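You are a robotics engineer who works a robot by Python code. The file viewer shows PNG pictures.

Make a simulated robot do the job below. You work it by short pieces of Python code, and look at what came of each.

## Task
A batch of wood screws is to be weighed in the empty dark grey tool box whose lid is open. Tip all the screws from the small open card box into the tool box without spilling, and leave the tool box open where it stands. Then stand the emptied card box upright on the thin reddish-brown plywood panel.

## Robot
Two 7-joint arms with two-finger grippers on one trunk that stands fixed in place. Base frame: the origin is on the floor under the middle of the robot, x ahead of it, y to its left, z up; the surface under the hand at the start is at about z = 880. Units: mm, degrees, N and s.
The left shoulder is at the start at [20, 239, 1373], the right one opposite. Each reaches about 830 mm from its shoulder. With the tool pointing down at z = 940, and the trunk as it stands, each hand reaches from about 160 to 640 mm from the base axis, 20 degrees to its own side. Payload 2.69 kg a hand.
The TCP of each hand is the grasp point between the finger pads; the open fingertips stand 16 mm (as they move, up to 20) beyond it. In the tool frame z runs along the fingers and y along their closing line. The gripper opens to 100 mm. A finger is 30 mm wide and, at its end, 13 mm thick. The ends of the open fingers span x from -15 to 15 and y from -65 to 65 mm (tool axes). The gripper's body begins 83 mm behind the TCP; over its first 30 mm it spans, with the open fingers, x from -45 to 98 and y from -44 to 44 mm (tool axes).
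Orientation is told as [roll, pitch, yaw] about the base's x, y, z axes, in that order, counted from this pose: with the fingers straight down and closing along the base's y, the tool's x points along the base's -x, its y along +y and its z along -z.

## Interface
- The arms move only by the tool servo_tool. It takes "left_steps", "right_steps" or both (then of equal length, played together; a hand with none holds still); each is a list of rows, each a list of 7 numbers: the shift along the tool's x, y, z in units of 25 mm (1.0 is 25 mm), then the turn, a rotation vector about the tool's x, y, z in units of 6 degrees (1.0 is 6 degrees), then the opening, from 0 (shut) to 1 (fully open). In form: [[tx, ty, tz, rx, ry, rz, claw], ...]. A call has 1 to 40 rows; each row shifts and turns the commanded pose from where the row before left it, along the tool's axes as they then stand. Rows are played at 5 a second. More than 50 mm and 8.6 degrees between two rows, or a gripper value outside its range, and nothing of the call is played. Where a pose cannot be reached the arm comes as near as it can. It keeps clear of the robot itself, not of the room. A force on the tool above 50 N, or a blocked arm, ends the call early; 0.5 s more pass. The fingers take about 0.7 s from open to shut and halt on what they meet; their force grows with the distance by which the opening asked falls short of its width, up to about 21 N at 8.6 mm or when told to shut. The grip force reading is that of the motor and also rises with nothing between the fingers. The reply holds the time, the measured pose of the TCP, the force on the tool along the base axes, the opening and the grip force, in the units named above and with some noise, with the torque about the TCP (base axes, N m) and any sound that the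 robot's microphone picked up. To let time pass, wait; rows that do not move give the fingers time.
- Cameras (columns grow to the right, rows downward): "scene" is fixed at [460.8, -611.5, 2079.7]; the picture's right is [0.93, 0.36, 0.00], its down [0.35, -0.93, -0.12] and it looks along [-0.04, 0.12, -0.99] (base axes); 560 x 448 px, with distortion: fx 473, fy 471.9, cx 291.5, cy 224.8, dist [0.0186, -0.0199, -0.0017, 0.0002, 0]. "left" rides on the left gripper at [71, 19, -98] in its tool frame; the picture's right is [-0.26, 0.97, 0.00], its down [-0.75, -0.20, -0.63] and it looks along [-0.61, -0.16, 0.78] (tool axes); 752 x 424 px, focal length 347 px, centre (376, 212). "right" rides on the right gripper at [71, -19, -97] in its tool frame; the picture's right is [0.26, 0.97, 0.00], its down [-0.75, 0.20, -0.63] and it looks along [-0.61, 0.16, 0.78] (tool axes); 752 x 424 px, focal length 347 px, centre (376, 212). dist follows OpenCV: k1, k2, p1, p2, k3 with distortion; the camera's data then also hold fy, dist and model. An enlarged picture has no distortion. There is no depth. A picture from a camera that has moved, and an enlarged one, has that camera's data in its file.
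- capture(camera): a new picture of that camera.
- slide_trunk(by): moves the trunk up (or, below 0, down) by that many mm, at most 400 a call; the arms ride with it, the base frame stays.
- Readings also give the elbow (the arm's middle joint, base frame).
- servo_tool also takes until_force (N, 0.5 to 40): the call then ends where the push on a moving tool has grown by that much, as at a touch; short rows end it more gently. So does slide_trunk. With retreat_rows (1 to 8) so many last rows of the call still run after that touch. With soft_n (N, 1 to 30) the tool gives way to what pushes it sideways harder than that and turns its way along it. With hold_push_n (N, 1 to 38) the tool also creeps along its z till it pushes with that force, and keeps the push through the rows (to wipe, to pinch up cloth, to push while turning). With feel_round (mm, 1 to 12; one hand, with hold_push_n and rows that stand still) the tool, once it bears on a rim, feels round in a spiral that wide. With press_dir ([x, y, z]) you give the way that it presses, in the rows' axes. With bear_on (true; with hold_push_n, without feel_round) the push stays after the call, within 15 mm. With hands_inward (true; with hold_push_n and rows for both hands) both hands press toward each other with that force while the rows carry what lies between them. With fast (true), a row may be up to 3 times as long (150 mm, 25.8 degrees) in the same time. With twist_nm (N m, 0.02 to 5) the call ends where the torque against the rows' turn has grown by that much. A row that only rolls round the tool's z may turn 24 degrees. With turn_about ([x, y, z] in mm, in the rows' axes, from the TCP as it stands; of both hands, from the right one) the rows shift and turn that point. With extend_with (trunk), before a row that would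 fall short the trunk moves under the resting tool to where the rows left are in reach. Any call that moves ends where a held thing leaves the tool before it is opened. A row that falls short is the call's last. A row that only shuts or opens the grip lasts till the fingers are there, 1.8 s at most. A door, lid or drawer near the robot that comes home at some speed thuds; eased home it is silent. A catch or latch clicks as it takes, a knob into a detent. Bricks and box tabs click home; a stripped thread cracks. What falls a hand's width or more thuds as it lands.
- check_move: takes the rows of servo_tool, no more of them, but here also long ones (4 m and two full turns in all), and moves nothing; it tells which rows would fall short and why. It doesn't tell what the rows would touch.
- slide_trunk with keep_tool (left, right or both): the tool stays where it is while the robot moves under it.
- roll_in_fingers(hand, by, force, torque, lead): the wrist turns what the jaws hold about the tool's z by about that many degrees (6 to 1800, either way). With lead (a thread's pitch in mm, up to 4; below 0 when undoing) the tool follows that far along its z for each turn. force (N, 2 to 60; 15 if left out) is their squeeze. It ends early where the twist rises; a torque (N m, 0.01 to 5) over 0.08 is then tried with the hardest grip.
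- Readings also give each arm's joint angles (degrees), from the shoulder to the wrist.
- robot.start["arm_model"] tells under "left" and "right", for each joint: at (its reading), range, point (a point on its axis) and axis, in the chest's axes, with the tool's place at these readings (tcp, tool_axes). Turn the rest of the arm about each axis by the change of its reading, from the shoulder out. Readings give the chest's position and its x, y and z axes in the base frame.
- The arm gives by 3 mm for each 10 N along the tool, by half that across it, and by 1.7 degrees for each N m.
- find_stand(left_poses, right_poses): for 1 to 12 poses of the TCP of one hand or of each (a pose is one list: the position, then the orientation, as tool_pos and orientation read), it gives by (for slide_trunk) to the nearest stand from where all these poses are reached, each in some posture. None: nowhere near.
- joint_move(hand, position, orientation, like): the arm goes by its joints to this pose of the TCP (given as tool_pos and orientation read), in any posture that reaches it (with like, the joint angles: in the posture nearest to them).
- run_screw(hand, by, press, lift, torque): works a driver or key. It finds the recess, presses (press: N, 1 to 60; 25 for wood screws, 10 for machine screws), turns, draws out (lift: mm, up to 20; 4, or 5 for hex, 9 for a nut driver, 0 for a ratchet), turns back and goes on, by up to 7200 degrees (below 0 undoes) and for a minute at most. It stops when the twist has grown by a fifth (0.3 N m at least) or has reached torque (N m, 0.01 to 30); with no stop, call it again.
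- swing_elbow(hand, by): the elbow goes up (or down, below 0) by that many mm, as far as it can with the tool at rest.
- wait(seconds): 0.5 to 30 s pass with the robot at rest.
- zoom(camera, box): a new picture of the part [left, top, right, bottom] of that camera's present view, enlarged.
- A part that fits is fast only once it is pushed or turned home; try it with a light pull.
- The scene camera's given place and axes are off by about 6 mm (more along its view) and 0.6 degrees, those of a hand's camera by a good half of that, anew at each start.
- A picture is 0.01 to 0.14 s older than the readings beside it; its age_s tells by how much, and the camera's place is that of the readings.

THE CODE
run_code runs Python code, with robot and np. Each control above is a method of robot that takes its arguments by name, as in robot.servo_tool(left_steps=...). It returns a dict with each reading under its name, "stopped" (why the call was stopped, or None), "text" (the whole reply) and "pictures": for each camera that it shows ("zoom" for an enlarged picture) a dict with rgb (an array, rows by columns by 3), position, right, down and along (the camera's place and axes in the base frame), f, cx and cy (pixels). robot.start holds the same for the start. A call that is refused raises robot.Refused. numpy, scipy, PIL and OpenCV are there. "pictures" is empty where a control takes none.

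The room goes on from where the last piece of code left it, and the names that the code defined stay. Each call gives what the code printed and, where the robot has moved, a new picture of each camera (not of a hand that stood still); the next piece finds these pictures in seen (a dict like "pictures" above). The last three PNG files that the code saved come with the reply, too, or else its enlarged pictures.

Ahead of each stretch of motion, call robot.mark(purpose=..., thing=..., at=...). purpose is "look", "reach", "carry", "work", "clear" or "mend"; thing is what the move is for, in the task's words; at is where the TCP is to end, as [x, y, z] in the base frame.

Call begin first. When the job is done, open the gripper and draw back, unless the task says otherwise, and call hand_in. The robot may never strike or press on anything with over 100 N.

Request:
begin()

```text
The code runs in /workdir/runs/start0.
time_s: 0.0
left_tool_pos: [431.4, -24.8, 1307.0]
left_orientation: [0.3, 0.1, 0.0]
left_ft_force: [0.1, -0.7, -0.2]
left_ft_torque: [-0.04, -0.01, 0.01]
left_opening: 99.8
left_grasp_force: 0.0
left_joint angles: [147.3, -8.0, 41.4, 87.6, -18.4, -62.9, 47.9]
left_elbow: [211.7, 175.6, 1629.7]
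right_tool_pos: [390.6, -432.4, 1376.7]
right_orientation: [0.2, 0.0, 0.0]
right_ft_force: [0.7, -0.4, -0.3]
right_ft_torque: [0.0, -0.01, 0.0]
right_opening: 100.2
right_grasp_force: 0.1
right_joint angles: [159.9, -3.9, -41.0, 98.8, 17.9, -68.5, -45.1]
right_elbow: [152.0, -237.9, 1668.2]
trunk travel left (down, up): [-600.0, 90.0]
chest position: [24.1, -0.1, 1372.8]
chest axes: [[0.9999, 0.0001, -0.0173], [-0.0001, 1.0, 0.0], [0.0173, 0.0, 0.9999]]
at 0 s; pictures: scene, right, left
```

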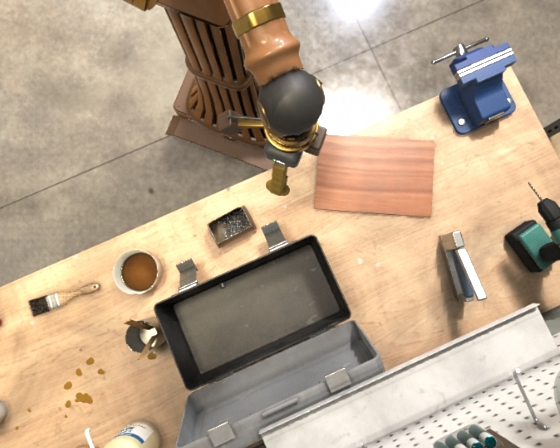

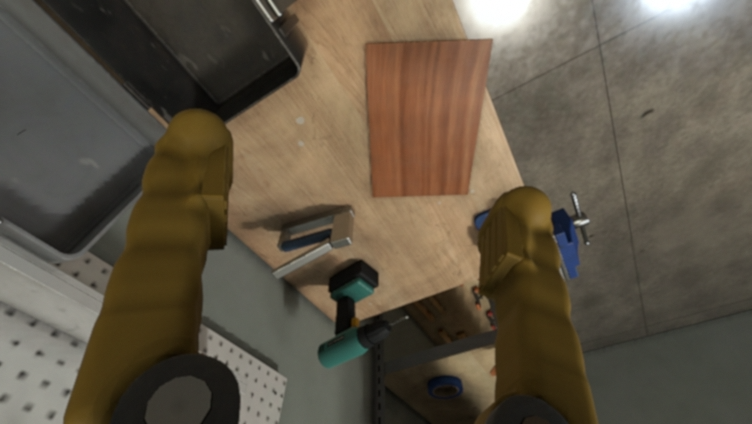

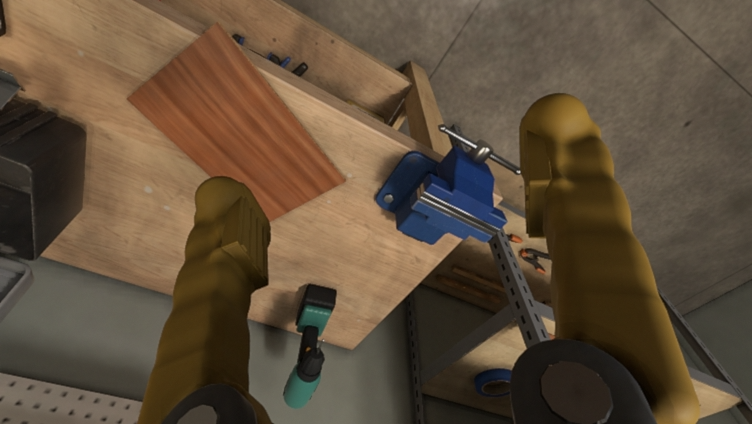

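```python
import json
from PIL import Image
for k,v in robot.start.items():
    if k not in('pictures',): print(k, v)
for c,p in robot.start['pictures'].items():
    print(c,{k:v for k,v in p.items() if k!='rgb'})
z1=robot.zoom(camera='scene',box=[190,190,290,270])
z2=robot.zoom(camera='scene',box=[130,200,410,424])
z3=robot.zoom(camera='scene',box=[280,100,480,260])
for z in (z1,z2,z3): print({k:(v if k!='rgb' else v.shape) for k,v in z['pictures']['zoom'].items()})
```

```text
stopped None
text time_s: 0.0
left_tool_pos: [431.4, -24.8, 1307.0]
left_orientation: [0.3, 0.1, 0.0]
left_ft_force: [0.1, -0.7, -0.2]
left_ft_torque: [-0.04, -0.01, 0.01]
left_opening: 99.8
left_grasp_force: 0.0
left_joint angles: [147.3, -8.0, 41.4, 87.6, -18.4, -62.9, 47.9]
left_elbow: [211.7, 175.6, 1629.7]
right_tool_pos: [390.6, -432.4, 1376.7]
right_orientation: [0.2, 0.0, 0.0]
right_ft_force: [0.7, -0.4, -0.3]
right_ft_torque: [0.0, -0.01, 0.0]
right_opening: 100.2
right_grasp_force: 0.1
right_joint angles: [159.9, -3.9, -41.0, 98.8, 17.9, -68.5, -45.1]
right_elbow: [152.0, -237.9, 1668.2]
trunk travel left (down, up): [-600.0, 90.0]
chest position: [24.1, -0.1, 1372.8]
chest axes: [[0.9999, 0.0001, -0.0173], [-0.0001, 1.0, 0.0], [0.0173, 0.0, 0.9999]]
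time_s 0.0
left_tool_pos [431.4, -24.8, 1307.0]
left_orientation [0.3, 0.1, 0.0]
left_ft_force [0.1, -0.7, -0.2]
left_ft_torque [-0.04, -0.01, 0.01]
left_opening 99.8
left_grasp_force 0.0
left_joint angles [147.3, -8.0, 41.4, 87.6, -18.4, -62.9, 47.9]
left_elbow [211.7, 175.6, 1629.7]
right_tool_pos [390.6, -432.4, 1376.7]
right_orientation [0.2, 0.0, 0.0]
right_ft_force [0.7, -0.4, -0.3]
right_ft_torque [0.0, -0.01, 0.0]
right_opening 100.2
right_grasp_force 0.1
right_joint angles [159.9, -3.9, -41.0, 98.8, 17.9, -68.5, -45.1]
right_elbow [152.0, -237.9, 1668.2]
trunk travel left (down, up) [-600.0, 90.0]
chest position [24.1, -0.1, 1372.8]
chest axes [[0.9999, 0.0001, -0.0173], [-0.0001, 1.0, 0.0], [0.0173, 0.0, 0.9999]]
arm_model {'left': {'at': [147.29, -8.04, 41.36, 87.56, -18.39, -62.9, 47.95], 'range': [[-66.0, 170.0], [-23.0, 147.0], [-147.0, 147.0], [2.0, 144.0], [-164.0, 164.0], [-115.0, 115.0], [-172.0, 172.0]], 'point': [[-3.7, 169.9, 0.4], [-3.7, 238.9, 0.4], [46.6, 225.4, 81.9], [181.6, 174.4, 257.9], [254.4, 108.3, 241.8], [378.2, -25.2, 153.4], [380.1, -25.0, 98.4]], 'axis': [[0.0, -1.0, 0.0], [-0.8506, 0.0, 0.5258], [-0.5206, 0.1398, -0.8423], [0.6172, 0.7432, -0.2581], [-0.6116, 0.6596, 0.4369], [-0.7419, -0.67, -0.027], [-0.0339, -0.0028, 0.9994]], 'slides': [False, False, False, False, False, False, False], 'tcp': [385.2, -24.6, -51.5], 'tool_axes': [[-0.9994, -0.0002, -0.0339], [-0.0003, 1.0, 0.0028], [0.0339, 0.0028, -0.9994]]}, 'right': {'at': [159.95, -3.95, -41.03, 98.84, 17.94, -68.47, -45.11], 'range': [[-66.0, 170.0], [-23.0, 147.0], [-147.0, 147.0], [2.0, 144.0], [-164.0, 164.0], [-115.0, 115.0], [-172.0, 172.0]], 'point': [[-3.7, -169.7, 0.4], [-3.7, -238.7, 0.4], [27.8, -232.1, 91.6], [122.8, -235.9, 298.4], [199.4, -299.5, 292.1], [334.8,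 -432.6, 222.0], [336.7, -432.4, 167.1]], 'axis': [[0.0, -1.0, 0.0], [0.9452, 0.0, -0.3266], [0.3258, 0.0689, 0.9429], [0.6035, 0.7526, -0.2635], [0.6691, -0.6577, -0.3461], [-0.7077, -0.706, -0.0266], [0.0346, 0.003, -0.9994]], 'slides': [False, False, False, False, False, False, False], 'tcp': [341.9, -432.0, 17.2], 'tool_axes': [[-0.9994, -0.0003, -0.0346], [-0.0004, 1.0, 0.003], [0.0346, 0.003, -0.9994]]}}
scene {'position': array([ 460.8, -611.5, 2079.7]), 'right': array([0.9348, 0.3553, 0.    ]), 'down': array([ 0.3525, -0.9275, -0.1245]), 'along': array([-0.0443,  0.1164, -0.9922]), 'f': 473.0, 'cx': 291.5, 'cy': 224.8, 'fy': 471.9, 'dist': array([ 0.0186, -0.0199, -0.0017,  0.0002,  0.    ]), 'model': 'radial', 'age_s': 0.045}
right {'position': array([ 316.9, -451.4, 1474.3]), 'right': array([-0.2587,  0.966 ,  0.0023]), 'down': array([0.7506, 0.1996, 0.6299]), 'along': array([ 0.608 ,  0.1646, -0.7767]), 'f': 347.3, 'cx': 376.0, 'cy': 212.0, 'age_s': 0.037}
left {'position': array([ 359.7,   -5.6, 1404.3]), 'right': array([0.2574, 0.9663, 0.0016]), 'down': array([ 0.7498, -0.2007,  0.6304]), 'along': array([ 0.6094, -0.1611, -0.7763]), 'f': 347.3, 'cx': 376.0, 'cy': 212.0, 'age_s': 0.033}
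{'position': array([ 460.8, -611.5, 2079.7]), 'right': array([0.9348, 0.3553, 0.    ]), 'down': array([ 0.3525, -0.9275, -0.1245]), 'along': array([-0.0443,  0.1164, -0.9922]), 'f': 2625.1, 'cx': 565.7, 'cy': 193.7, 'age_s': 0.045, 'rgb': (445, 560, 3)}
{'position': array([ 460.8, -611.5, 2079.7]), 'right': array([0.9348, 0.3553, 0.    ]), 'down': array([ 0.3525, -0.9275, -0.1245]), 'along': array([-0.0443,  0.1164, -0.9922]), 'f': 938.7, 'cx': 322.5, 'cy': 49.3, 'age_s': 0.045, 'rgb': (445, 560, 3)}
{'position': array([ 460.8, -611.5, 2079.7]), 'right': array([0.9348, 0.3553, 0.    ]), 'down': array([ 0.3525, -0.9275, -0.1245]), 'along': array([-0.0443,  0.1164, -0.9922]), 'f': 1315.9, 'cx': 34.3, 'cy': 347.1, 'age_s': 0.045, 'rgb': (445, 560, 3)}
at 0 s; pictures: 002_zoom.png, 003_zoom.png, 004_zoom.png
```

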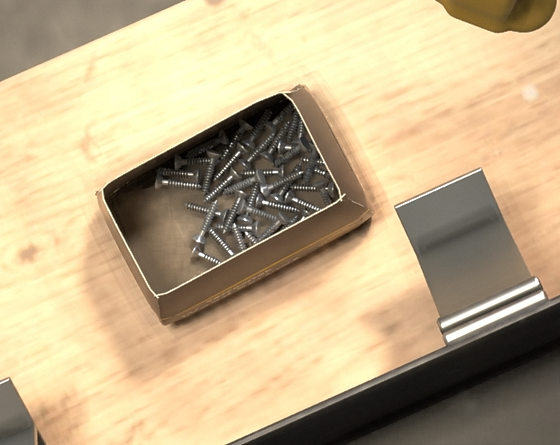

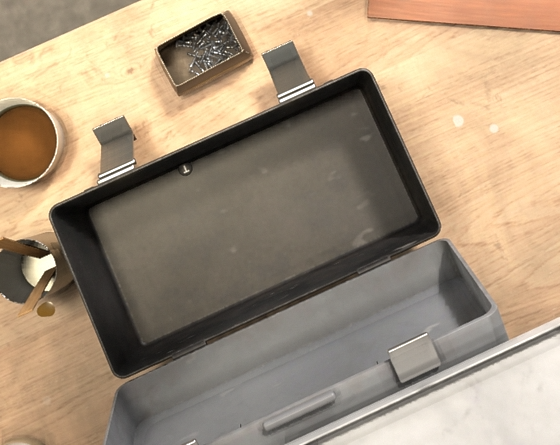

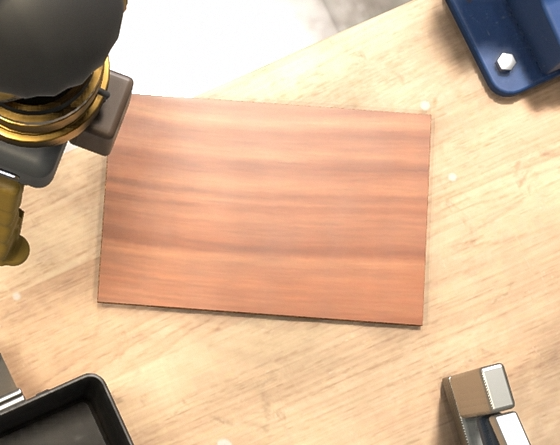

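```python
import cv2
from scipy.spatial.transform import Rotation as Rot
def ray(p,u,v):
    if 'dist' in p and p.get('dist') is not None:
        K=np.array([[p['f'],0,p['cx']],[0,p.get('fy',p['f']),p['cy']],[0,0,1]])
        x,y=cv2.undistortPoints(np.array([[[u,v]]],float),K,np.array(p['dist']))[0,0]
    else:
        x=(u-p['cx'])/p['f']; y=(v-p['cy'])/p['f']
    d=np.array(p['along'])+x*np.array(p['right'])+y*np.array(p['down'])
    return np.array(p['position'],float),d/np.linalg.norm(d)
def onz(p,u,v,z):
    o,d=ray(p,u,v); return o+d*(z-o[2])/d[2]
def tri(*obs):
    A=np.zeros((3,3));b=np.zeros(3);rs=[]
    for p,u,v in obs:
        o,d=ray(p,u,v);M=np.eye(3)-np.outer(d,d);A+=M;b+=M@o;rs.append((o,M))
    X=np.linalg.solve(A,b)
    return X,[round(float(np.linalg.norm(M@(X-o))),1) for o,M in rs]
def proj(p,X):
    d=np.array(X,float)-p['position'];z=d@p['along']
    return np.array([p['cx']+p['f']*(d@p['right'])/z,p['cy']+p['f']*(d@p['down'])/z])
Z1,Z2,Z3=[z['pictures']['zoom'] for z in (z1,z2,z3)]
R0=robot.start['pictures']['right'];L0=robot.start['pictures']['left'];S0=robot.start['pictures']['scene']
a=robot.zoom(camera='right',box=[100,0,400,170])['pictures']['zoom']
b=robot.zoom(camera='left',box=[0,40,300,320])['pictures']['zoom']
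c=robot.zoom(camera='scene',box=[170,245,263,320])['pictures']['zoom']
np.set_printoptions(precision=1,suppress=True)
for s,r,l in [((99,302),(366,43),(127,99)),((422,324),(373,197),(271,222)),((431,115),(468,194),(346,179)),((112,95),(493,39),(217,22))]:
    print(tri((Z3,*s),(R0,*r),(L0,*l)), tri((R0,*r),(L0,*l)))
```

```text
(array([ 451.4, -420.3,  891.1]), [8.5, 9.8, 3.7]) (array([ 456.1, -429.5,  875.8]), [0.9, 0.9])
(array([ 741.3, -330. ,  877.3]), [10.0, 12.6, 6.1]) (array([ 760.7, -337.9,  855.6]), [0.7, 0.7])
(array([ 678.1, -145.1,  888.6]), [8.6, 8.9, 0.5]) (array([ 686.4, -148.1,  876. ]), [0.7, 0.7])
(array([ 394.9, -232.7,  889.1]), [8.8, 8.6, 2.2]) (array([ 397.7, -237.4,  877.4]), [0.3, 0.3])
at 0 s; pictures: 005_zoom.png, 006_zoom.png, 007_zoom.png
```

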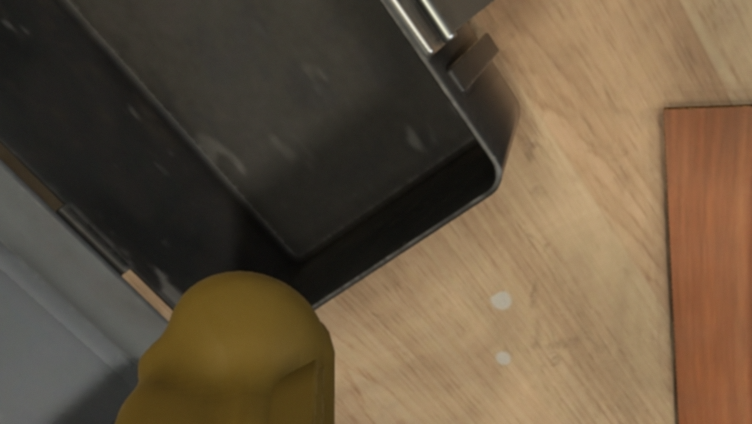

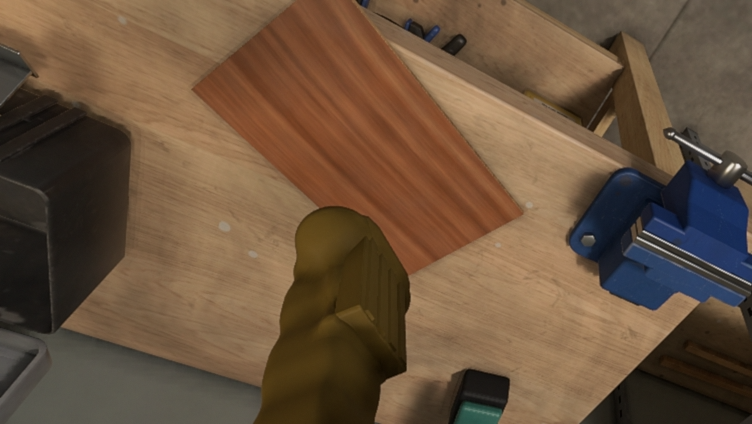

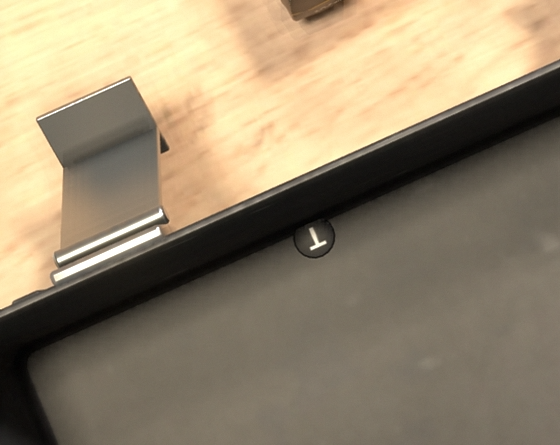

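```python
Za,Zb,Zc=a,b,c
print('rim FR',tri((Za,498,183),(Zb,45,190)),tri((Z2,370,71),(Za,498,183),(Zb,45,190)))
print('rim BR',tri((Z2,440,234),(Zb,50,332)))
print('base FR',tri((Za,518,112),(Zb,130,135)))
print('spot1',tri((Za,501,300),(Zb,224,227)),onz(Z2,458,121,878),onz(Za,501,300,878),onz(Zb,224,227,878))
print('spot2',tri((Za,503,358),(Zb,253,254)),onz(Z2,493,128,878),onz(Za,503,358,878),onz(Zb,253,254,878))
for s,r,l in [((99,302),(366,43),(127,99)),((422,324),(373,197),(271,222)),((431,115),(468,194),(346,179)),((112,95),(493,39),(217,22))]:
    print(onz(Z3,*s,884),onz(R0,*r,884),onz(L0,*l,884))
for z in (880,925):
    print(z,[onz(Z1,*p,z) for p in [(104,193),(289,92),(343,197),(159,296)]])
    print(z,[onz(Z1,*p,z) for p in [(97,193),(303,86),(372,215),(165,324)]])
for z in (990,1010):
    print(z,[onz(Z2,*p,z) for p in [(370,70),(441,236),(118,379),(49,210)]])
    print('latch',[onz(Z1,*p,z) for p in [(396,207),(481,169)]])
print('floor',[onz(Z2,*p,885) for p in [(360,86),(419,217),(143,346),(88,208)]])
d=robot.zoom(camera='scene',box=[205,202,257,250])['pictures']['zoom']
e=robot.zoom(camera='scene',box=[90,180,330,380])['pictures']['zoom']
f=robot.zoom(camera='left',box=[0,0,150,130])['pictures']['zoom']
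```

```text
rim FR (array([ 478.6, -509.6, 1009.6]), [3.3, 3.3]) (array([ 474.1, -498.8, 1021.5]), [7.5, 10.1, 4.0])
rim BR (array([ 609.5, -633.6, 1024. ]), [1.3, 1.3])
base FR (array([ 479.4, -518.6,  887. ]), [0.3, 0.3])
spot1 (array([ 614.6, -514.7,  872.6]), [0.4, 0.4]) [ 601.8 -495.3  878. ] [ 611.6 -514.1  878. ] [ 612.4 -509.7  878. ]
spot2 (array([ 661.6, -507.3,  872.1]), [0.0, 0.0]) [ 646.6 -487.8  878. ] [ 658.2 -506.7  878. ] [ 658.2 -501.7  878. ]
[ 448.2 -411.   884. ] [ 453.2 -429.8  884. ] [ 455.5 -423.2  884. ]
[ 732.5 -324.8  884. ] [ 741.2 -343.   884. ] [ 739.1 -320.4  884. ]
[ 676.9 -134.4  884. ] [ 682.3 -152.   884. ] [ 680.7 -145.9  884. ]
[ 390.9 -222.5  884. ] [ 396.5 -239.8  884. ] [ 397.4 -234.6  884. ]
880 [array([ 208.3, -546. ,  880. ]), array([ 270.7, -471.9,  880. ]), array([ 311.9, -508.6,  880. ]), array([ 249.8, -581.2,  880. ])]
880 [array([ 205.3, -547.2,  880. ]), array([ 275.7, -467. ,  880. ]), array([ 327.4, -511.7,  880. ]), array([ 257.1, -592.1,  880. ])]
925 [array([ 217.8, -548.5,  925. ]), array([ 277.8, -477.1,  925. ]), array([ 317.5, -512.5,  925. ]), array([ 257.7, -582.3,  925. ])]
925 [array([ 214.9, -549.6,  925. ]), array([ 282.6, -472.4,  925. ]), array([ 332.4, -515.4,  925. ]), array([ 264.8, -592.8,  925. ])]
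990 [array([ 472.6, -486.7,  990. ]), array([ 614.9, -636.4,  990. ]), array([ 330.2, -913.2,  990. ]), array([ 185.2, -768.4,  990. ])]
latch [array([ 347.8, -514.1,  990. ]), array([ 375.3, -486.5,  990. ])]
1010 [array([ 472.4, -489. , 1010. ]), array([ 612.1, -635.9, 1010. ]), array([ 332.6, -907.6, 1010. ]), array([ 190.3, -765.5, 1010. ])]
latch [array([ 349.9, -515.9, 1010. ]), array([ 376.8, -488.8, 1010. ])]
floor [array([ 469. , -498.5,  885. ]), array([ 596. , -626.5,  885. ]), array([ 331.5, -894.9,  885. ]), array([ 203.5, -763.8,  885. ])]
at 0 s; pictures: 008_zoom.png, 009_zoom.png, 010_zoom.png
```

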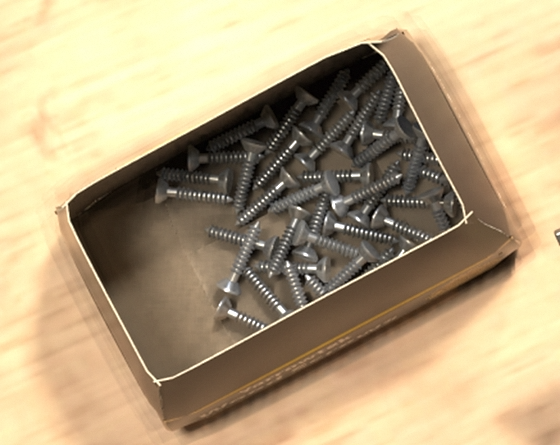

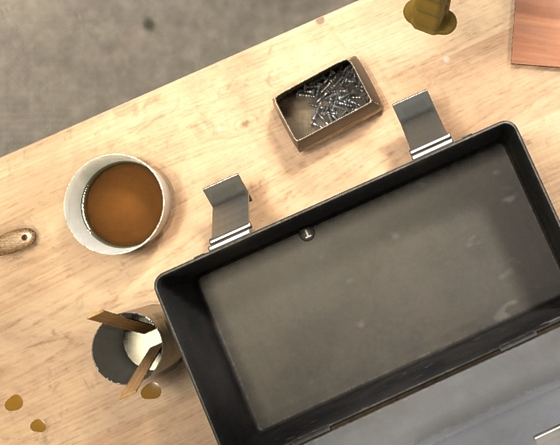

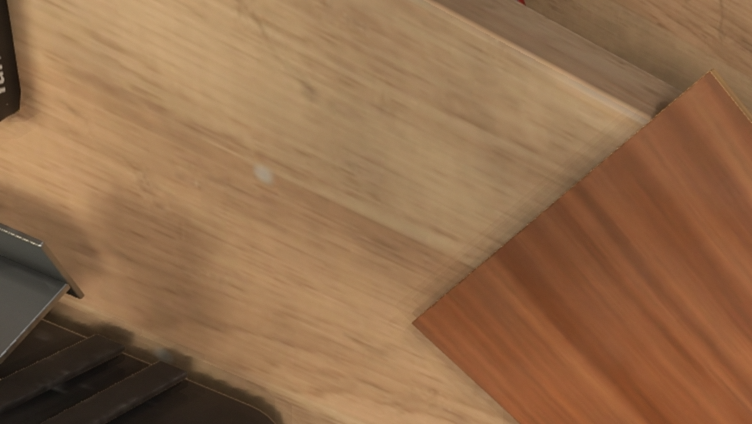

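```python
Zd,Ze,Zf=d,e,f
g=robot.zoom(camera='scene',box=[200,70,350,210])['pictures']['zoom']
h=robot.zoom(camera='scene',box=[245,205,305,260])['pictures']['zoom']
i_=robot.zoom(camera='left',box=[0,50,110,150])['pictures']['zoom']
OFF=np.array([6,-17,0])
print('latch tip',tri((Z1,481,169),(Zf,42,243)))
for z in (960,980,1000,1020):
    print(z,onz(Z1,481,169,z)+OFF,onz(Zf,42,243,z))
print('box corner', onz(Zf,20,108,880), onz(Zd,515,255,880)+OFF)
print('cup',[onz(Ze,117,205,z)+OFF for z in (950,980)])
print('left latch',[onz(Ze,*p,1000)+OFF for p in ((204,190),(239,175))])
r=robot.check_move(right_steps=[[0,0,1,0,0,0,1]])
print(r)
```

```text
latch tip (array([ 375.6, -482.4,  956.2]), [3.0, 3.0])
960 [ 378.9 -500.1  960. ] [ 378.5 -477.8  960. ]
980 [ 380.5 -502.4  980. ] [ 377.6 -456.5  980. ]
1000 [ 382.1 -504.7 1000. ] [ 376.8 -435.3 1000. ]
1020 [ 383.6 -507.  1020. ] [ 376. -414. 1020.]
box corner [ 335.5 -522.4  880. ] [ 333.8 -531.   880. ]
cup [array([ 113.2, -732.7,  950. ]), array([ 122.6, -730. ,  980. ])]
left latch [array([ 206.1, -682.4, 1000. ]), array([ 233.8, -655.5, 1000. ])]
{'stopped': None, 'text': 'every row is in reach', 'every row is in reach': '', 'pictures': {}}
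at 0 s; pictures: scene, 011_zoom.png, 012_zoom.png, 013_zoom.png
```

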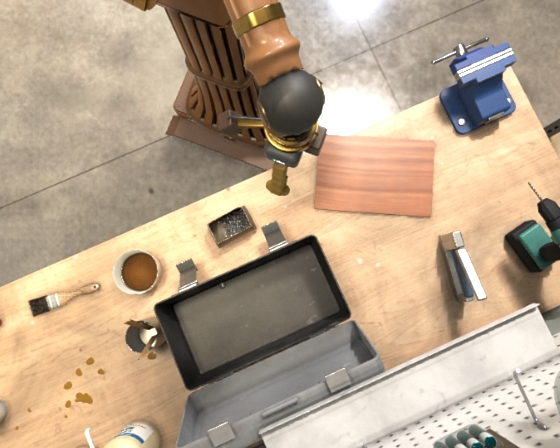

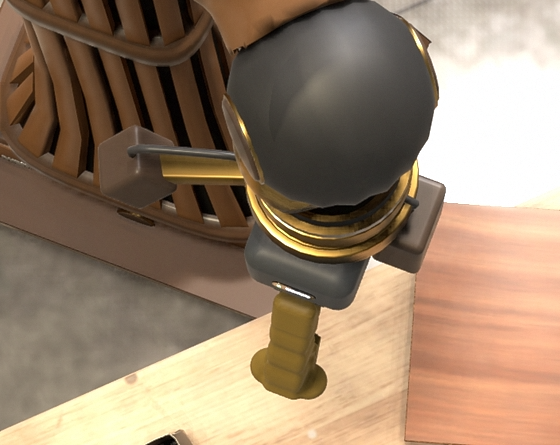

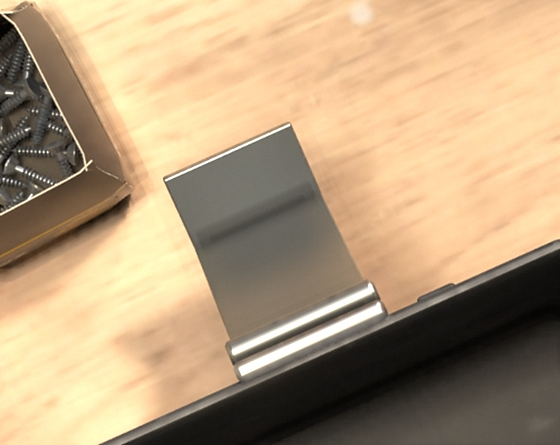

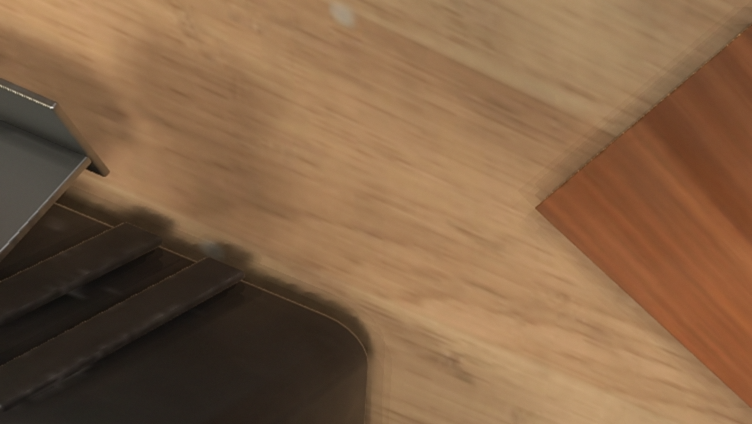

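```python
RB=np.diag([-1.,1,-1]);UP=np.array([0,0,1.])
def R_of(o): return Rot.from_euler('xyz',o,degrees=True).as_matrix()@RB
def o_of(R): return Rot.from_matrix(R@RB).as_euler('xyz',degrees=True)
def Rg(az,th):
    # fingers point toward azimuth az, th from straight down (negative: swung past the vertical), camera on the upper/front side
    f=np.array([np.cos(np.radians(az)),np.sin(np.radians(az)),0]);t=np.radians(th)
    z=np.sin(t)*f-np.cos(t)*UP;x=np.cos(t)*f+np.sin(t)*UP
    return np.column_stack([x,np.cross(z,x),z])
state=dict(robot.start)
def pose(r=None):
    r=r or state
    return np.array(r['right_tool_pos'],float),R_of(r['right_orientation'])
def rows_of(ps,p0=None):
    p,R=p0 or pose();rows=[]
    for q,S,c in ps:
        rows.append([*(R.T@(q-p)/25),*(Rot.from_matrix(R.T@S).as_rotvec(degrees=True)/6),c]);p,R=q,S
    return [[float(x) for x in r] for r in rows]
AM=robot.start['arm_model']['right']
Rc=Rot.from_euler('y',0.0346).as_matrix();pc=np.array(robot.start['right_tool_pos'])-Rc@np.array(AM['tcp'])
def fk(q,dz=0):
    R=np.eye(3);t=np.zeros(3);pts=[];axs=[]
    for k in range(7):
        a=np.array(AM['axis'][k]);a/=np.linalg.norm(a);P=np.array(AM['point'][k])
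        pts.append(Rc@(R@P+t)+pc+[0,0,dz]);axs.append(Rc@R@a)
        Q=Rot.from_rotvec(a*np.radians(q[k]-AM['at'][k])).as_matrix()
        t=R@(P-Q@P)+t;R=R@Q
    return Rc@(R@np.array(AM['tcp'])+t)+pc+[0,0,dz],Rc@R@np.array(AM['tool_axes']).T,np.array(pts),np.array(axs)
lo,hi=np.array(AM['range']).T
from scipy.optimize import least_squares
def ik(p,R,q0,dz=0,wm=0.004):
    def res(q):
        P,S,_,_=fk(q,dz)
        return np.r_[P-p,Rot.from_matrix(S@R.T).as_rotvec()*300,0.02*(q-q0),wm*60*((q-(lo+hi)/2)/((hi-lo)/2))**3*4]
    s=least_squares(res,np.clip(q0,lo+.1,hi-.1),bounds=(lo,hi));return s.x,np.linalg.norm(s.fun[:6])
def lin(keys,n):
    # keys: (x,y,z,az,th)
    out=[]
    for a,b in zip(keys[:-1],keys[1:]):
        for s in np.linspace(0,1,n+1)[1:]:
            k=np.array(a)*(1-s)+np.array(b)*s;out.append((k[:3],Rg(k[3],k[4]),1.0))
    return out
p0=list(robot.start['right_tool_pos'])
plans={'A':[p0+[180,0],[250,-570,1080,42,45],[282,-541,905,42,55],[282,-541,1090,42,55],[400,-720,1110,90,-20],[400,-720,1100,90,-60],[400,-720,1140,90,-100],[420,-560,1150,60,10],[570,-285,1000,20,55],[570,-285,910,20,55]],
'B':[p0+[180,0],[300,-520,1080,238,45],[270,-555,905,238,58],[270,-555,1090,238,58],[400,-720,1110,180,-20],[400,-720,1100,180,-60],[400,-720,1140,180,-100],[420,-560,1150,240,10],[570,-285,1000,310,58],[570,-285,910,310,58]]}
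for nm,K in plans.items():
    ps=lin(K,4)
    print(nm,robot.check_move(right_steps=rows_of(ps))['text'])
    for dz in (0,-150):
        q=np.array(AM['at']);print(' dz',dz)
        for j,(p,R,_) in enumerate(ps):
            q,e=ik(p,R,q,dz)
            if j%4==3: print('  ',K[j//4+1],q.round(),round(e,1),fk(q,dz)[2][3].round())
```

```text
A every row is in reach
 dz 0
   [250, -570, 1080, 42, 45] [131.  52. -58.  95.  66. -73.  12.] 0.0 [ 190. -509. 1475.]
   [282, -541, 905, 42, 55] [ 70.  64.   4.  66.  72. -73.  12.] 0.0 [ 170. -527. 1293.]
   [282, -541, 1090, 42, 55] [127.  51. -53.  96.  71. -81.  10.] 0.0 [ 203. -506. 1464.]
   [400, -720, 1110, 90, -20] [105.  23. -59.  68.  57. -43.  13.] 0.0 [ 327. -387. 1426.]
   [400, -720, 1100, 90, -60] [ 88.   2. -63.  85.  68.  -3.  24.] 0.0 [ 364. -279. 1340.]
   [400, -720, 1140, 90, -100] [  34.    1. -119.   76.   50.  -32.   99.] 0.0 [ 232. -271. 1110.]
   [420, -560, 1150, 60, 10] [116.  13. -58.  84.  64. -67.  37.] 0.0 [ 331. -334. 1489.]
   [570, -285, 1000, 20, 55] [103.  10.  -9.  96. 143. -54.  11.] 0.0 [ 361. -297. 1409.]
   [570, -285, 910, 20, 55] [ 87.  20.   6.  80. 139. -47.   0.] 0.0 [ 346. -345. 1319.]
 dz -150
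   [250, -570, 1080, 42, 45] [145.  35. -76. 101.  61. -87.  20.] 0.0 [ 198. -446. 1418.]
   [282, -541, 905, 42, 55] [126.  58. -46.  92.  68. -74.  11.] 0.0 [ 180. -525. 1292.]
   [282, -541, 1090, 42, 55] [144.  34. -72. 104.  66. -92.  20.] 0.0 [ 202. -444. 1417.]
   [400, -720, 1110, 90, -20] [119.  19. -71.  67.  49. -58.  15.] 0.0 [ 311. -369. 1352.]
   [400, -720, 1100, 90, -60] [107.  -0. -69.  94.  58.  -9.  17.] 0.0 [ 357. -264. 1302.]
   [400, -720, 1140, 90, -100] [  54.   -4. -111.   94.   63.  -15.   61.] 0.0 [ 310. -241. 1036.]
   [420, -560, 1150, 60, 10] [124.   7. -75.  78.  60. -87.  42.] 0.0 [ 315. -307. 1386.]
   [570, -285, 1000, 20, 55] [125.  -3. -22. 112. 135. -55.  30.] 0.0 [ 326. -232. 1382.]
   [570, -285, 910, 20, 55] [114.  11.  -9. 104. 140. -51.  10.] 0.0 [ 347. -305. 1317.]
B right hand would fall short: row 31 (row 31: the arm would meet the robot's body; short by 77.0 mm and 18.0 degrees; another posture of the arm reaches the last pose; with extend_with the robot looks for a place from which the rows are in reach)
 dz 0
   [300, -520, 1080, 238, 45] [111.  -7. -37. 112. -16. -21. -56.] 0.0 [ 355. -216. 1462.]
   [270, -555, 905, 238, 58] [ 76.  -2. -35.  82. -25. -30. -31.] 0.0 [ 349. -242. 1263.]
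   [270, -555, 1090, 238, 58] [108.  -4. -36. 111. -45. -28. -28.] 0.0 [ 360. -235. 1443.]
   [400, -720, 1110, 180, -20] [140.  63. -20.  61.  -9. -41. -58.] 0.0 [ 155. -531. 1456.]
   [400, -720, 1100, 180, -60] [ 158.   77.  -40.   71.   61.  -39. -133.] 0.0 [  87. -557. 1414.]
   [400, -720, 1140, 180, -100] [ 154.  102.  -13.   58.   59.  -62. -147.] 0.0 [  36. -553. 1292.]
   [420, -560, 1150, 240, 10] [ 123.    9.  -46.   88.   34.  -46. -119.] 0.0 [ 322. -312. 1522.]
   [570, -285, 1000, 310, 58] [  99.  -21.   -9.   85. -102.  -43.  -12.] 0.0 [ 349. -129. 1386.]
   [570, -285, 910, 310, 58] [  82.   -4.   11.   67. -118.  -60.  -21.] 0.0 [ 358. -211. 1294.]
 dz -150
   [300, -520, 1080, 238, 45] [137.  -8. -38. 119. -25. -35. -64.] 0.0 [ 283. -211. 1439.]
   [270, -555, 905, 238, 58] [101.  -5. -36. 107. -40. -26. -29.] 0.0 [ 367. -230. 1254.]
   [270, -555, 1090, 238, 58] [137.  -2. -35. 120. -54. -42. -38.] 0.0 [ 285. -247. 1439.]
   [400, -720, 1110, 180, -20] [154.  48. -38.  61.   4. -56. -60.] 0.0 [ 157. -492. 1390.]
   [400, -720, 1100, 180, -60] [ 162.   52.  -57.   80.   72.  -50. -124.] 0.0 [ 117. -509. 1386.]
   [400, -720, 1140, 180, -100] [ 146.   60.  -52.   78.  111.  -89. -146.] 0.0 [ 140. -530. 1328.]
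   [420, -560, 1150, 240, 10] [ 125.   -2.  -70.   82.   46.  -72. -129.] 0.0 [ 319. -258. 1392.]
   [570, -285, 1000, 310, 58] [125. -19.  -1. 102. -98. -41. -23.] 0.0 [ 313. -135. 1370.]
   [570, -285, 910, 310, 58] [ 108.   -0.   15.   93. -116.  -63.  -23.] 0.0 [ 361. -231. 1290.]
at 0 s; pictures: scene
```

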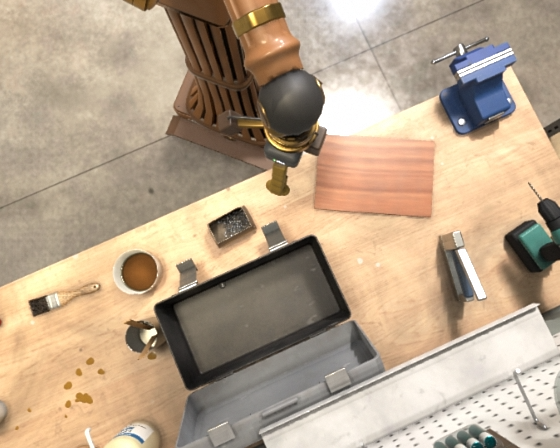

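```python
from scipy.interpolate import PchipInterpolator
def path(keys,vmax=35,wmax=7,claw=None,ease=True):
    K=np.array(keys,float)
    seg=[max(np.linalg.norm(b[:3]-a[:3])/vmax,np.degrees(Rot.from_matrix(Rg(*a[3:5]).T@Rg(*b[3:5])).magnitude())/wmax,1e-3) for a,b in zip(K[:-1],K[1:])]
    T=np.r_[0,np.cumsum(seg)];F=PchipInterpolator(T,K) if len(K)>2 else (lambda t:K[0]+(K[1]-K[0])*np.asarray(t)[:,None]/T[-1])
    tt=np.linspace(0,T[-1],400);D=F(tt)
    ds=[max(np.linalg.norm(b[:3]-a[:3])/vmax,np.degrees(Rot.from_matrix(Rg(*a[3:5]).T@Rg(*b[3:5])).magnitude())/wmax,1e-6) for a,b in zip(D[:-1],D[1:])]
    S=np.r_[0,np.cumsum(ds)];n=int(np.ceil(S[-1]))+(2 if ease else 0)
    w=np.ones(n)
    if ease and n>=4: w[[0,-1]]=.35;w[[1,-2]]=.7
    s=np.cumsum(w)/w.sum()*S[-1]
    Q=F(np.interp(s,S,tt))
    return [(k[:3],Rg(k[3],k[4]),float(np.clip(k[5],0,1)) if claw is None else claw) for k in Q]
def go(ps,**kw):
    global state
    r=robot.servo_tool(right_steps=rows_of(ps),**kw);state=r
    print({k:r.get(k) for k in ('stopped','time_s','right_tool_pos','right_orientation','right_ft_force','right_ft_torque','right_opening','right_grasp_force','right_joint angles','right_elbow')})
    ex=[l for l in r['text'].split('\n') if not l.startswith(('left_','right_','time_s','chest','trunk'))];print(ex)
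    return r
keys=[p0+[180,0],[290,-500,1230,105,25],[215,-605,1060,44,48]]
ps=path(keys,claw=1.0);print(len(ps),robot.check_move(right_steps=rows_of(ps))['text'])
robot.mark(purpose='reach',thing='small open card box',at=[215,-605,1060])
r1=go(ps)
V1=robot.capture(camera='right')['pictures']['right']
print({k:v for k,v in V1.items() if k!='rgb'})
```

```text
23 every row is in reach
{'stopped': None, 'time_s': 5.8, 'right_tool_pos': [213.7, -604.8, 1060.6], 'right_orientation': [-0.1, 47.9, -136.1], 'right_ft_force': [0.2, 0.2, 0.5], 'right_ft_torque': [0.02, 0.01, -0.01], 'right_opening': 100.2, 'right_grasp_force': 0.0, 'right_joint angles': [129.7, 62.9, -57.1, 82.6, 59.8, -78.0, 13.1], 'right_elbow': [127.0, -535.9, 1441.1]}
["right joints allow a turn about the tool's z of: [160.0, -200.0]"]
{'position': array([ 182.3, -605.8, 1179.2]), 'right': array([ 0.8, -0.6,  0.2]), 'down': array([-0.6, -0.8, -0.1]), 'along': array([ 0.2,  0. , -1. ]), 'f': 347.3, 'cx': 376.0, 'cy': 212.0, 'age_s': 0.033}
at 6 s; pictures: scene, right
```

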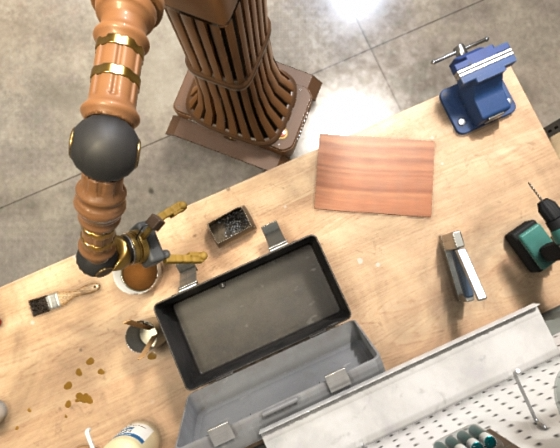

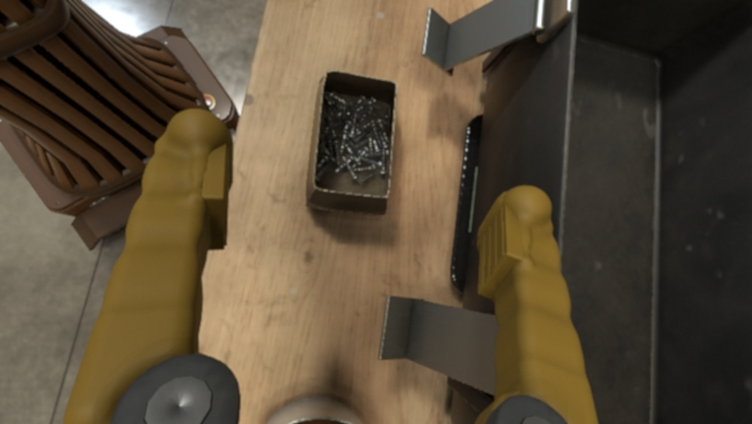

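```python
A1=robot.zoom(camera='right',box=[230,60,510,230])['pictures']['zoom']
A2=robot.zoom(camera='right',box=[240,250,560,424])['pictures']['zoom']
A3=robot.zoom(camera='right',box=[390,0,700,175])['pictures']['zoom']
def big(p,name,s=2):
    im=Image.fromarray(np.asarray(p['rgb']).astype(np.uint8));im=im.resize((im.width*s,im.height*s),Image.LANCZOS)
    im=Image.fromarray((255*(np.asarray(im)/255.)**0.7).astype(np.uint8));im.save(name)
big(A1,'a1.png');big(A2,'a2.png');big(A3,'a3.png')
```

```text
at 6 s; pictures: a1.png, a2.png, a3.png
```

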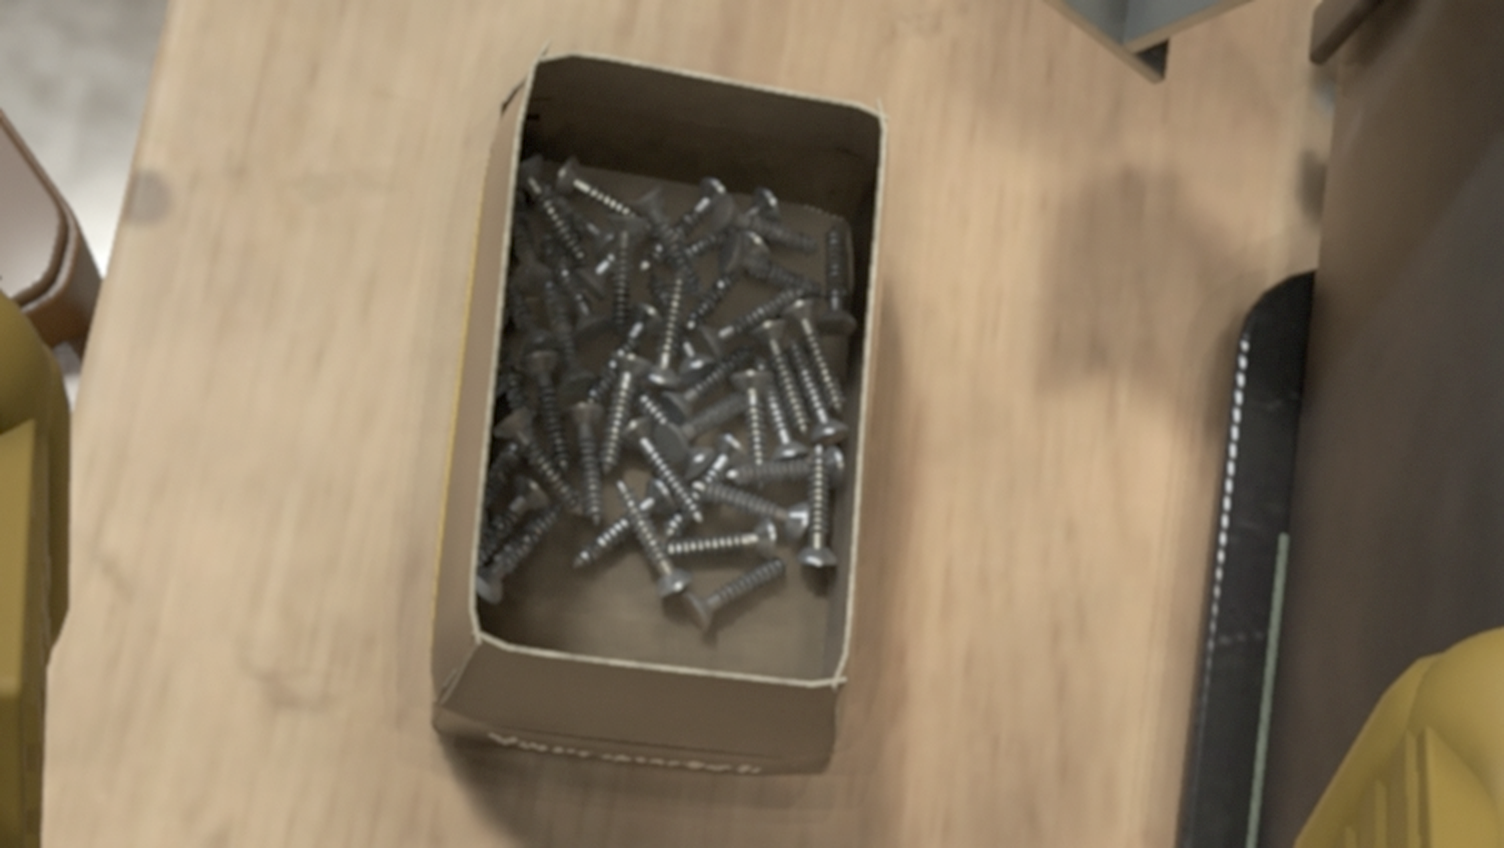

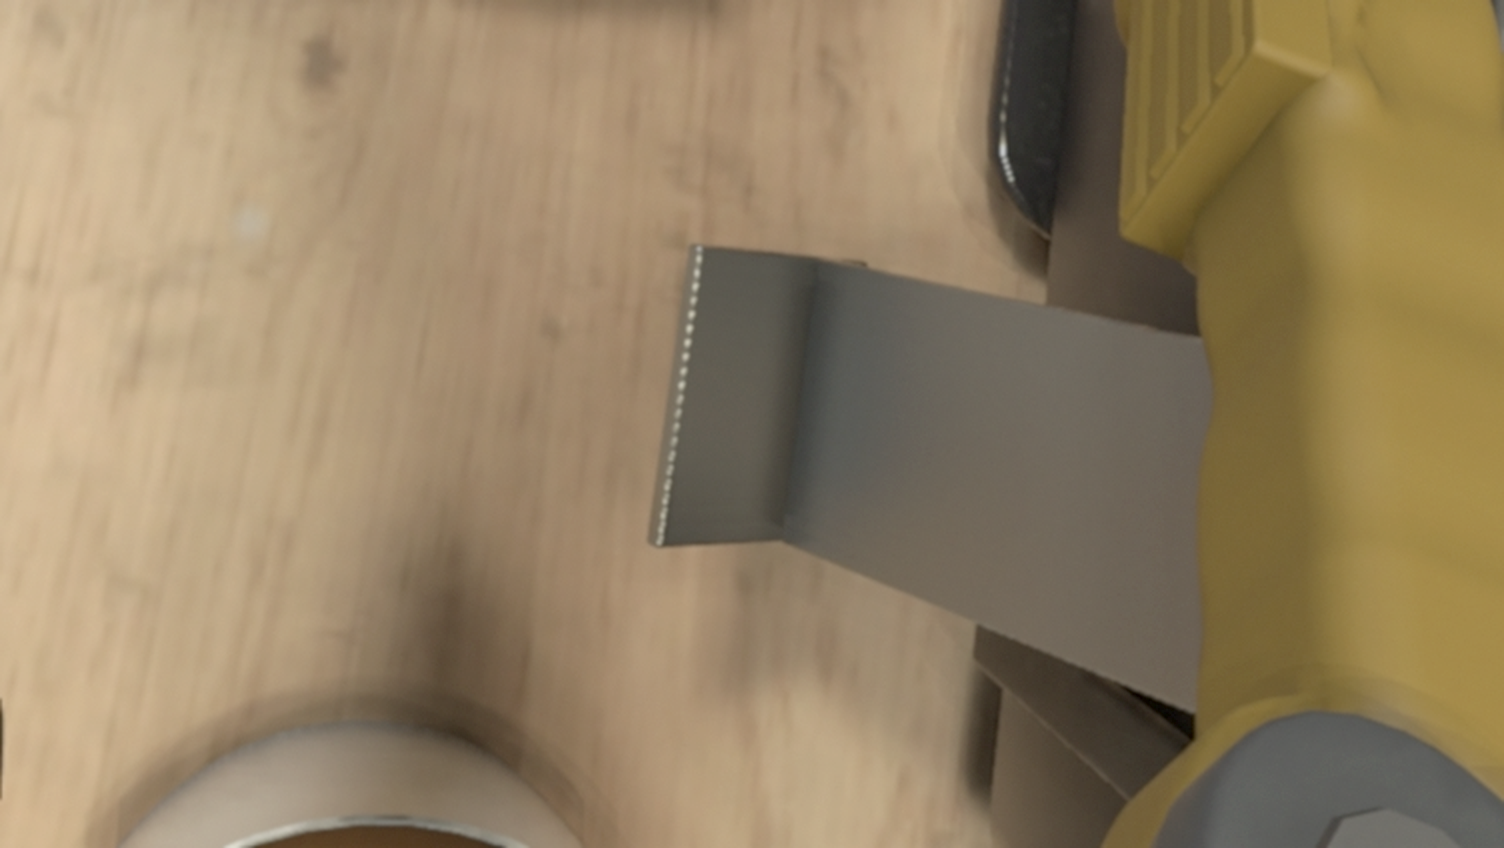

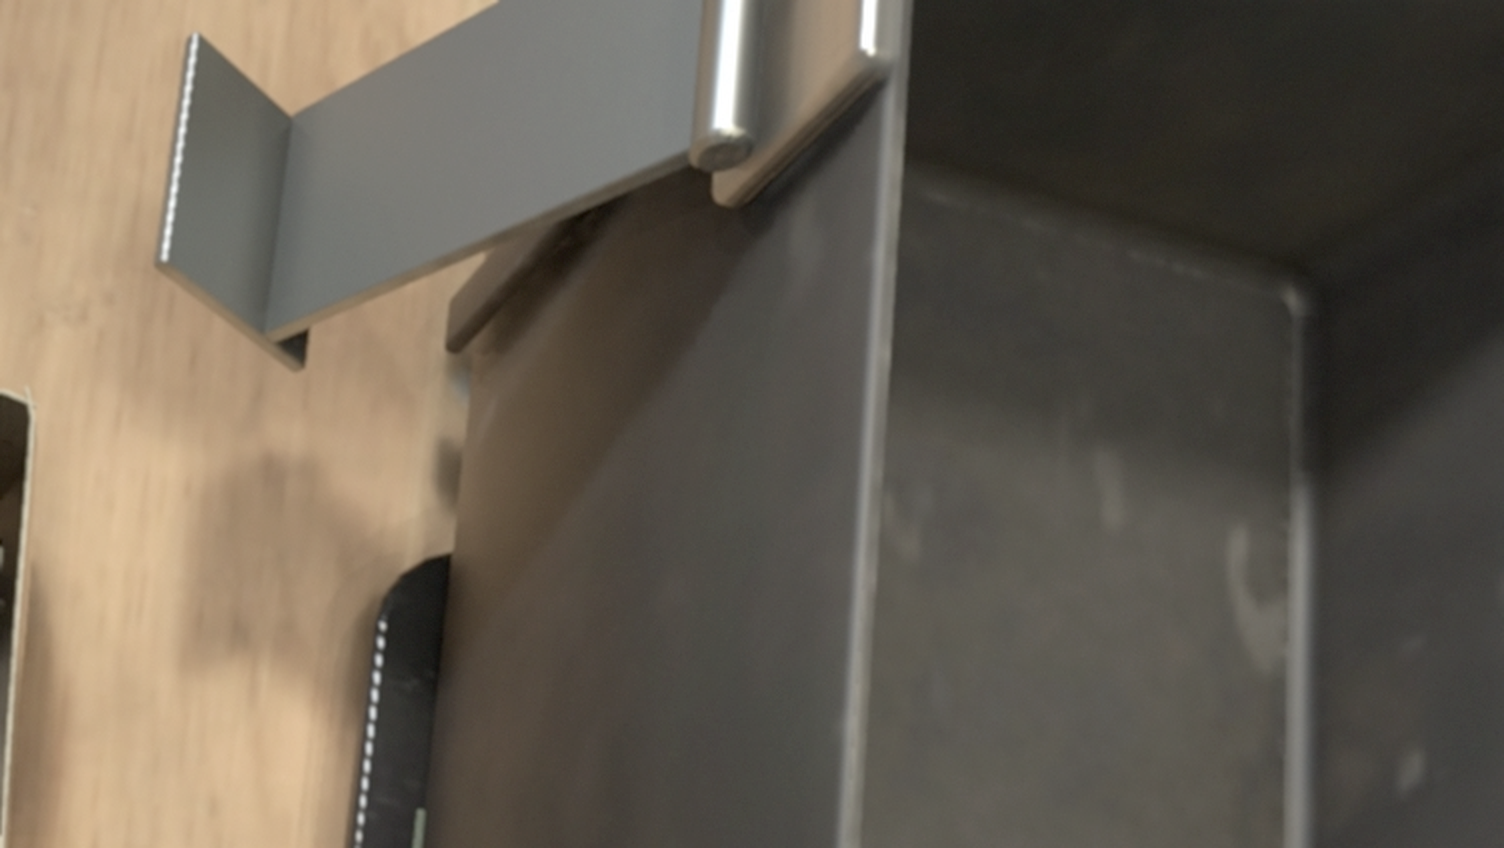

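```python
Zh=h
def B(p,u,v): return (p,u/2-.25,v/2-.25)
obs={
'ply1':[('s',Z3,99,302),('r',R0,366,43),('l',L0,127,99)],
'ply2':[('s',Z3,422,324),('r',R0,373,197)],
'ply3':[('s',Z3,431,115),('r',R0,468,194),('l',L0,346,179)],
'ply4':[('r',R0,493,39),('l',L0,217,22)],
'sp1':[('s',Z2,458,121),('r',Za,501,300),('l',Zb,224,227)],
'sp2':[('s',Z2,493,128),('r',Za,503,358),('l',Zb,253,254)],
'sp3':[('s',Ze,321,20),('r',*B(A1,146,198))],
'sp4':[('s',Z1,27,255),('r',*B(A2,320,62))],
'sp5':[('s',Zh,361,12),('l',Zf,263,174)],
'rimNL':[('s',Zd,68,207),('r',*B(A1,480,635))],
'rimNR':[('s',Zd,160,382),('r',*B(A1,838,683))],
'rimFR':[('s',Zd,466,217),('r',*B(A1,880,110))],
'rimFL':[('s',Zd,385,40),('r',*B(A1,543,60))],
'shNL':[('s',Zd,57,210),('r',*B(A1,435,708))],
'shNR':[('s',Zd,165,424),('r',*B(A1,832,755))],
'shFL':[('s',Zd,402,32),('r',*B(A1,503,108))],
'LL1':[('s',Zc,130,78),('r',*B(A2,697,246))],
'LL2':[('s',Zc,38,118),('r',*B(A2,657,545))],
'RL1':[('s',Zh,291,124),('r',*B(A3,194,36)),('l',Zf,42,243)],
'RL2':[('s',Zh,165,179),('r',*B(A3,163,262))],
'tbfloorBR':[('s',Z2,419,217),('r',*B(A3,1297,295)),('r',Za,298,260)],
'tbFR':[('s',Z2,370,71),('r',Za,498,183),('l',Zb,45,190)],
'tbBR':[('s',Z2,440,234),('l',Zb,50,332)],
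}
def corr(p,c):
    M=np.column_stack([p['right'],p['down'],p['along']]);q=dict(p)
    N=M@Rot.from_rotvec(np.radians(c[3:])).as_matrix()
    q['position']=np.array(p['position'])+M@c[:3];q['right'],q['down'],q['along']=N.T;return q
def bundle(obs):
    names=list(obs);X0=np.array([tri(*[o[1:] for o in obs[n]])[0] for n in names])
    def res(v):
        C={'s':v[:6],'r':v[6:12],'l':v[12:18]};zt=v[18];X=v[19:].reshape(-1,3);out=[]
        for n,x in zip(names,X):
            for cam,p,u,w in obs[n]:
                o,d=ray(corr(p,C[cam]),u,w);dist=np.linalg.norm(x-o)
                out+=list(np.cross(d,x-o)/(0.5+dist*0.0008))
            if n.startswith('sp'): out.append((x[2]-zt)/.5)
        out+=list(C['s']/[5,5,9,.5,.5,.5])+list(C['r']/[2.5,2.5,3,.3,.3,.3])+list(C['l']/[2.5,2.5,3,.3,.3,.3])+[(zt-880)/4]
        return np.array(out)
    s=least_squares(res,np.r_[np.zeros(18),880,X0.ravel()],loss='soft_l1')
    v=s.x;print('cams',v[:6],v[6:12],v[12:18],'table',v[18],'cost',s.cost)
    return {'s':v[:6],'r':v[6:12],'l':v[12:18]},dict(zip(names,v[19:].reshape(-1,3)))
C,P=bundle(obs)
cen=np.mean([P[k] for k in('rimNL','rimNR','rimFR','rimFL')],0)
u=(P['rimFR']+P['rimFL']-P['rimNL']-P['rimNR']);u[2]=0;u/=np.linalg.norm(u);n=np.cross(u,UP)
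print(cen,np.degrees(np.arctan2(u[1],u[0])))
for k,x in P.items(): print(k,x,'du,dn',round((x-cen)@u,1),round((x-cen)@n,1))
```

```text
cams [-2.8  1.6 -4.4 -0.7 -0.  -0.1] [ 3.3 -3.3  0.4  0.2  0.1  0. ] [-0.1  0.7 -1.6  0.5 -0.2 -0.1] table 877.1757579757888 cost 14.942920535288941
[ 270.8 -546.6  929.3] 49.57192751220914
ply1 [ 450.  -427.   881.1] du,dn 207.2 58.9
ply2 [ 736.2 -340.   880.7] du,dn 459.0 220.3
ply3 [ 679.  -148.1  877.7] du,dn 568.1 52.4
ply4 [ 391.9 -237.   881.5] du,dn 314.2 -108.5
sp1 [ 606.  -511.1  877.2] du,dn 244.4 232.1
sp2 [ 651.9 -503.4  877.1] du,dn 280.0 262.1
sp3 [ 224.3 -459.   877.1] du,dn 36.6 -92.2
sp4 [ 188.5 -601.7  877.2] du,dn -95.3 -26.9
sp5 [ 377.6 -448.7  877.2] du,dn 143.8 17.9
rimNL [ 220.6 -564.5  931.3] du,dn -46.2 -26.6
rimNR [ 260.6 -599.5  930.1] du,dn -46.9 26.6
rimFR [ 320.1 -529.5  931.6] du,dn 45.0 26.5
rimFL [ 281.8 -492.9  924. ] du,dn 48.0 -26.5
shNL [ 212.  -565.3  901.2] du,dn -52.4 -32.6
shNR [ 261.2 -608.3  901.1] du,dn -53.2 32.7
shFL [ 280.7 -485.5  897.8] du,dn 53.0 -32.1
LL1 [ 216.6 -655.5  944.5] du,dn -118.0 29.4
LL2 [ 187.9 -684.3  946.2] du,dn -158.6 26.2
RL1 [ 374.3 -497.   944.7] du,dn 104.8 46.7
RL2 [ 345.3 -526.3  945.4] du,dn 63.7 43.6
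tbfloorBR [ 599.  -644.4  901.3] du,dn 138.4 313.3
tbFR [ 474.1 -506.  1013.3] du,dn 162.8 128.5
tbBR [ 612.6 -649.3 1014.9] du,dn 143.5 326.8
at 6 s; pictures: none, as the robot has not moved
```

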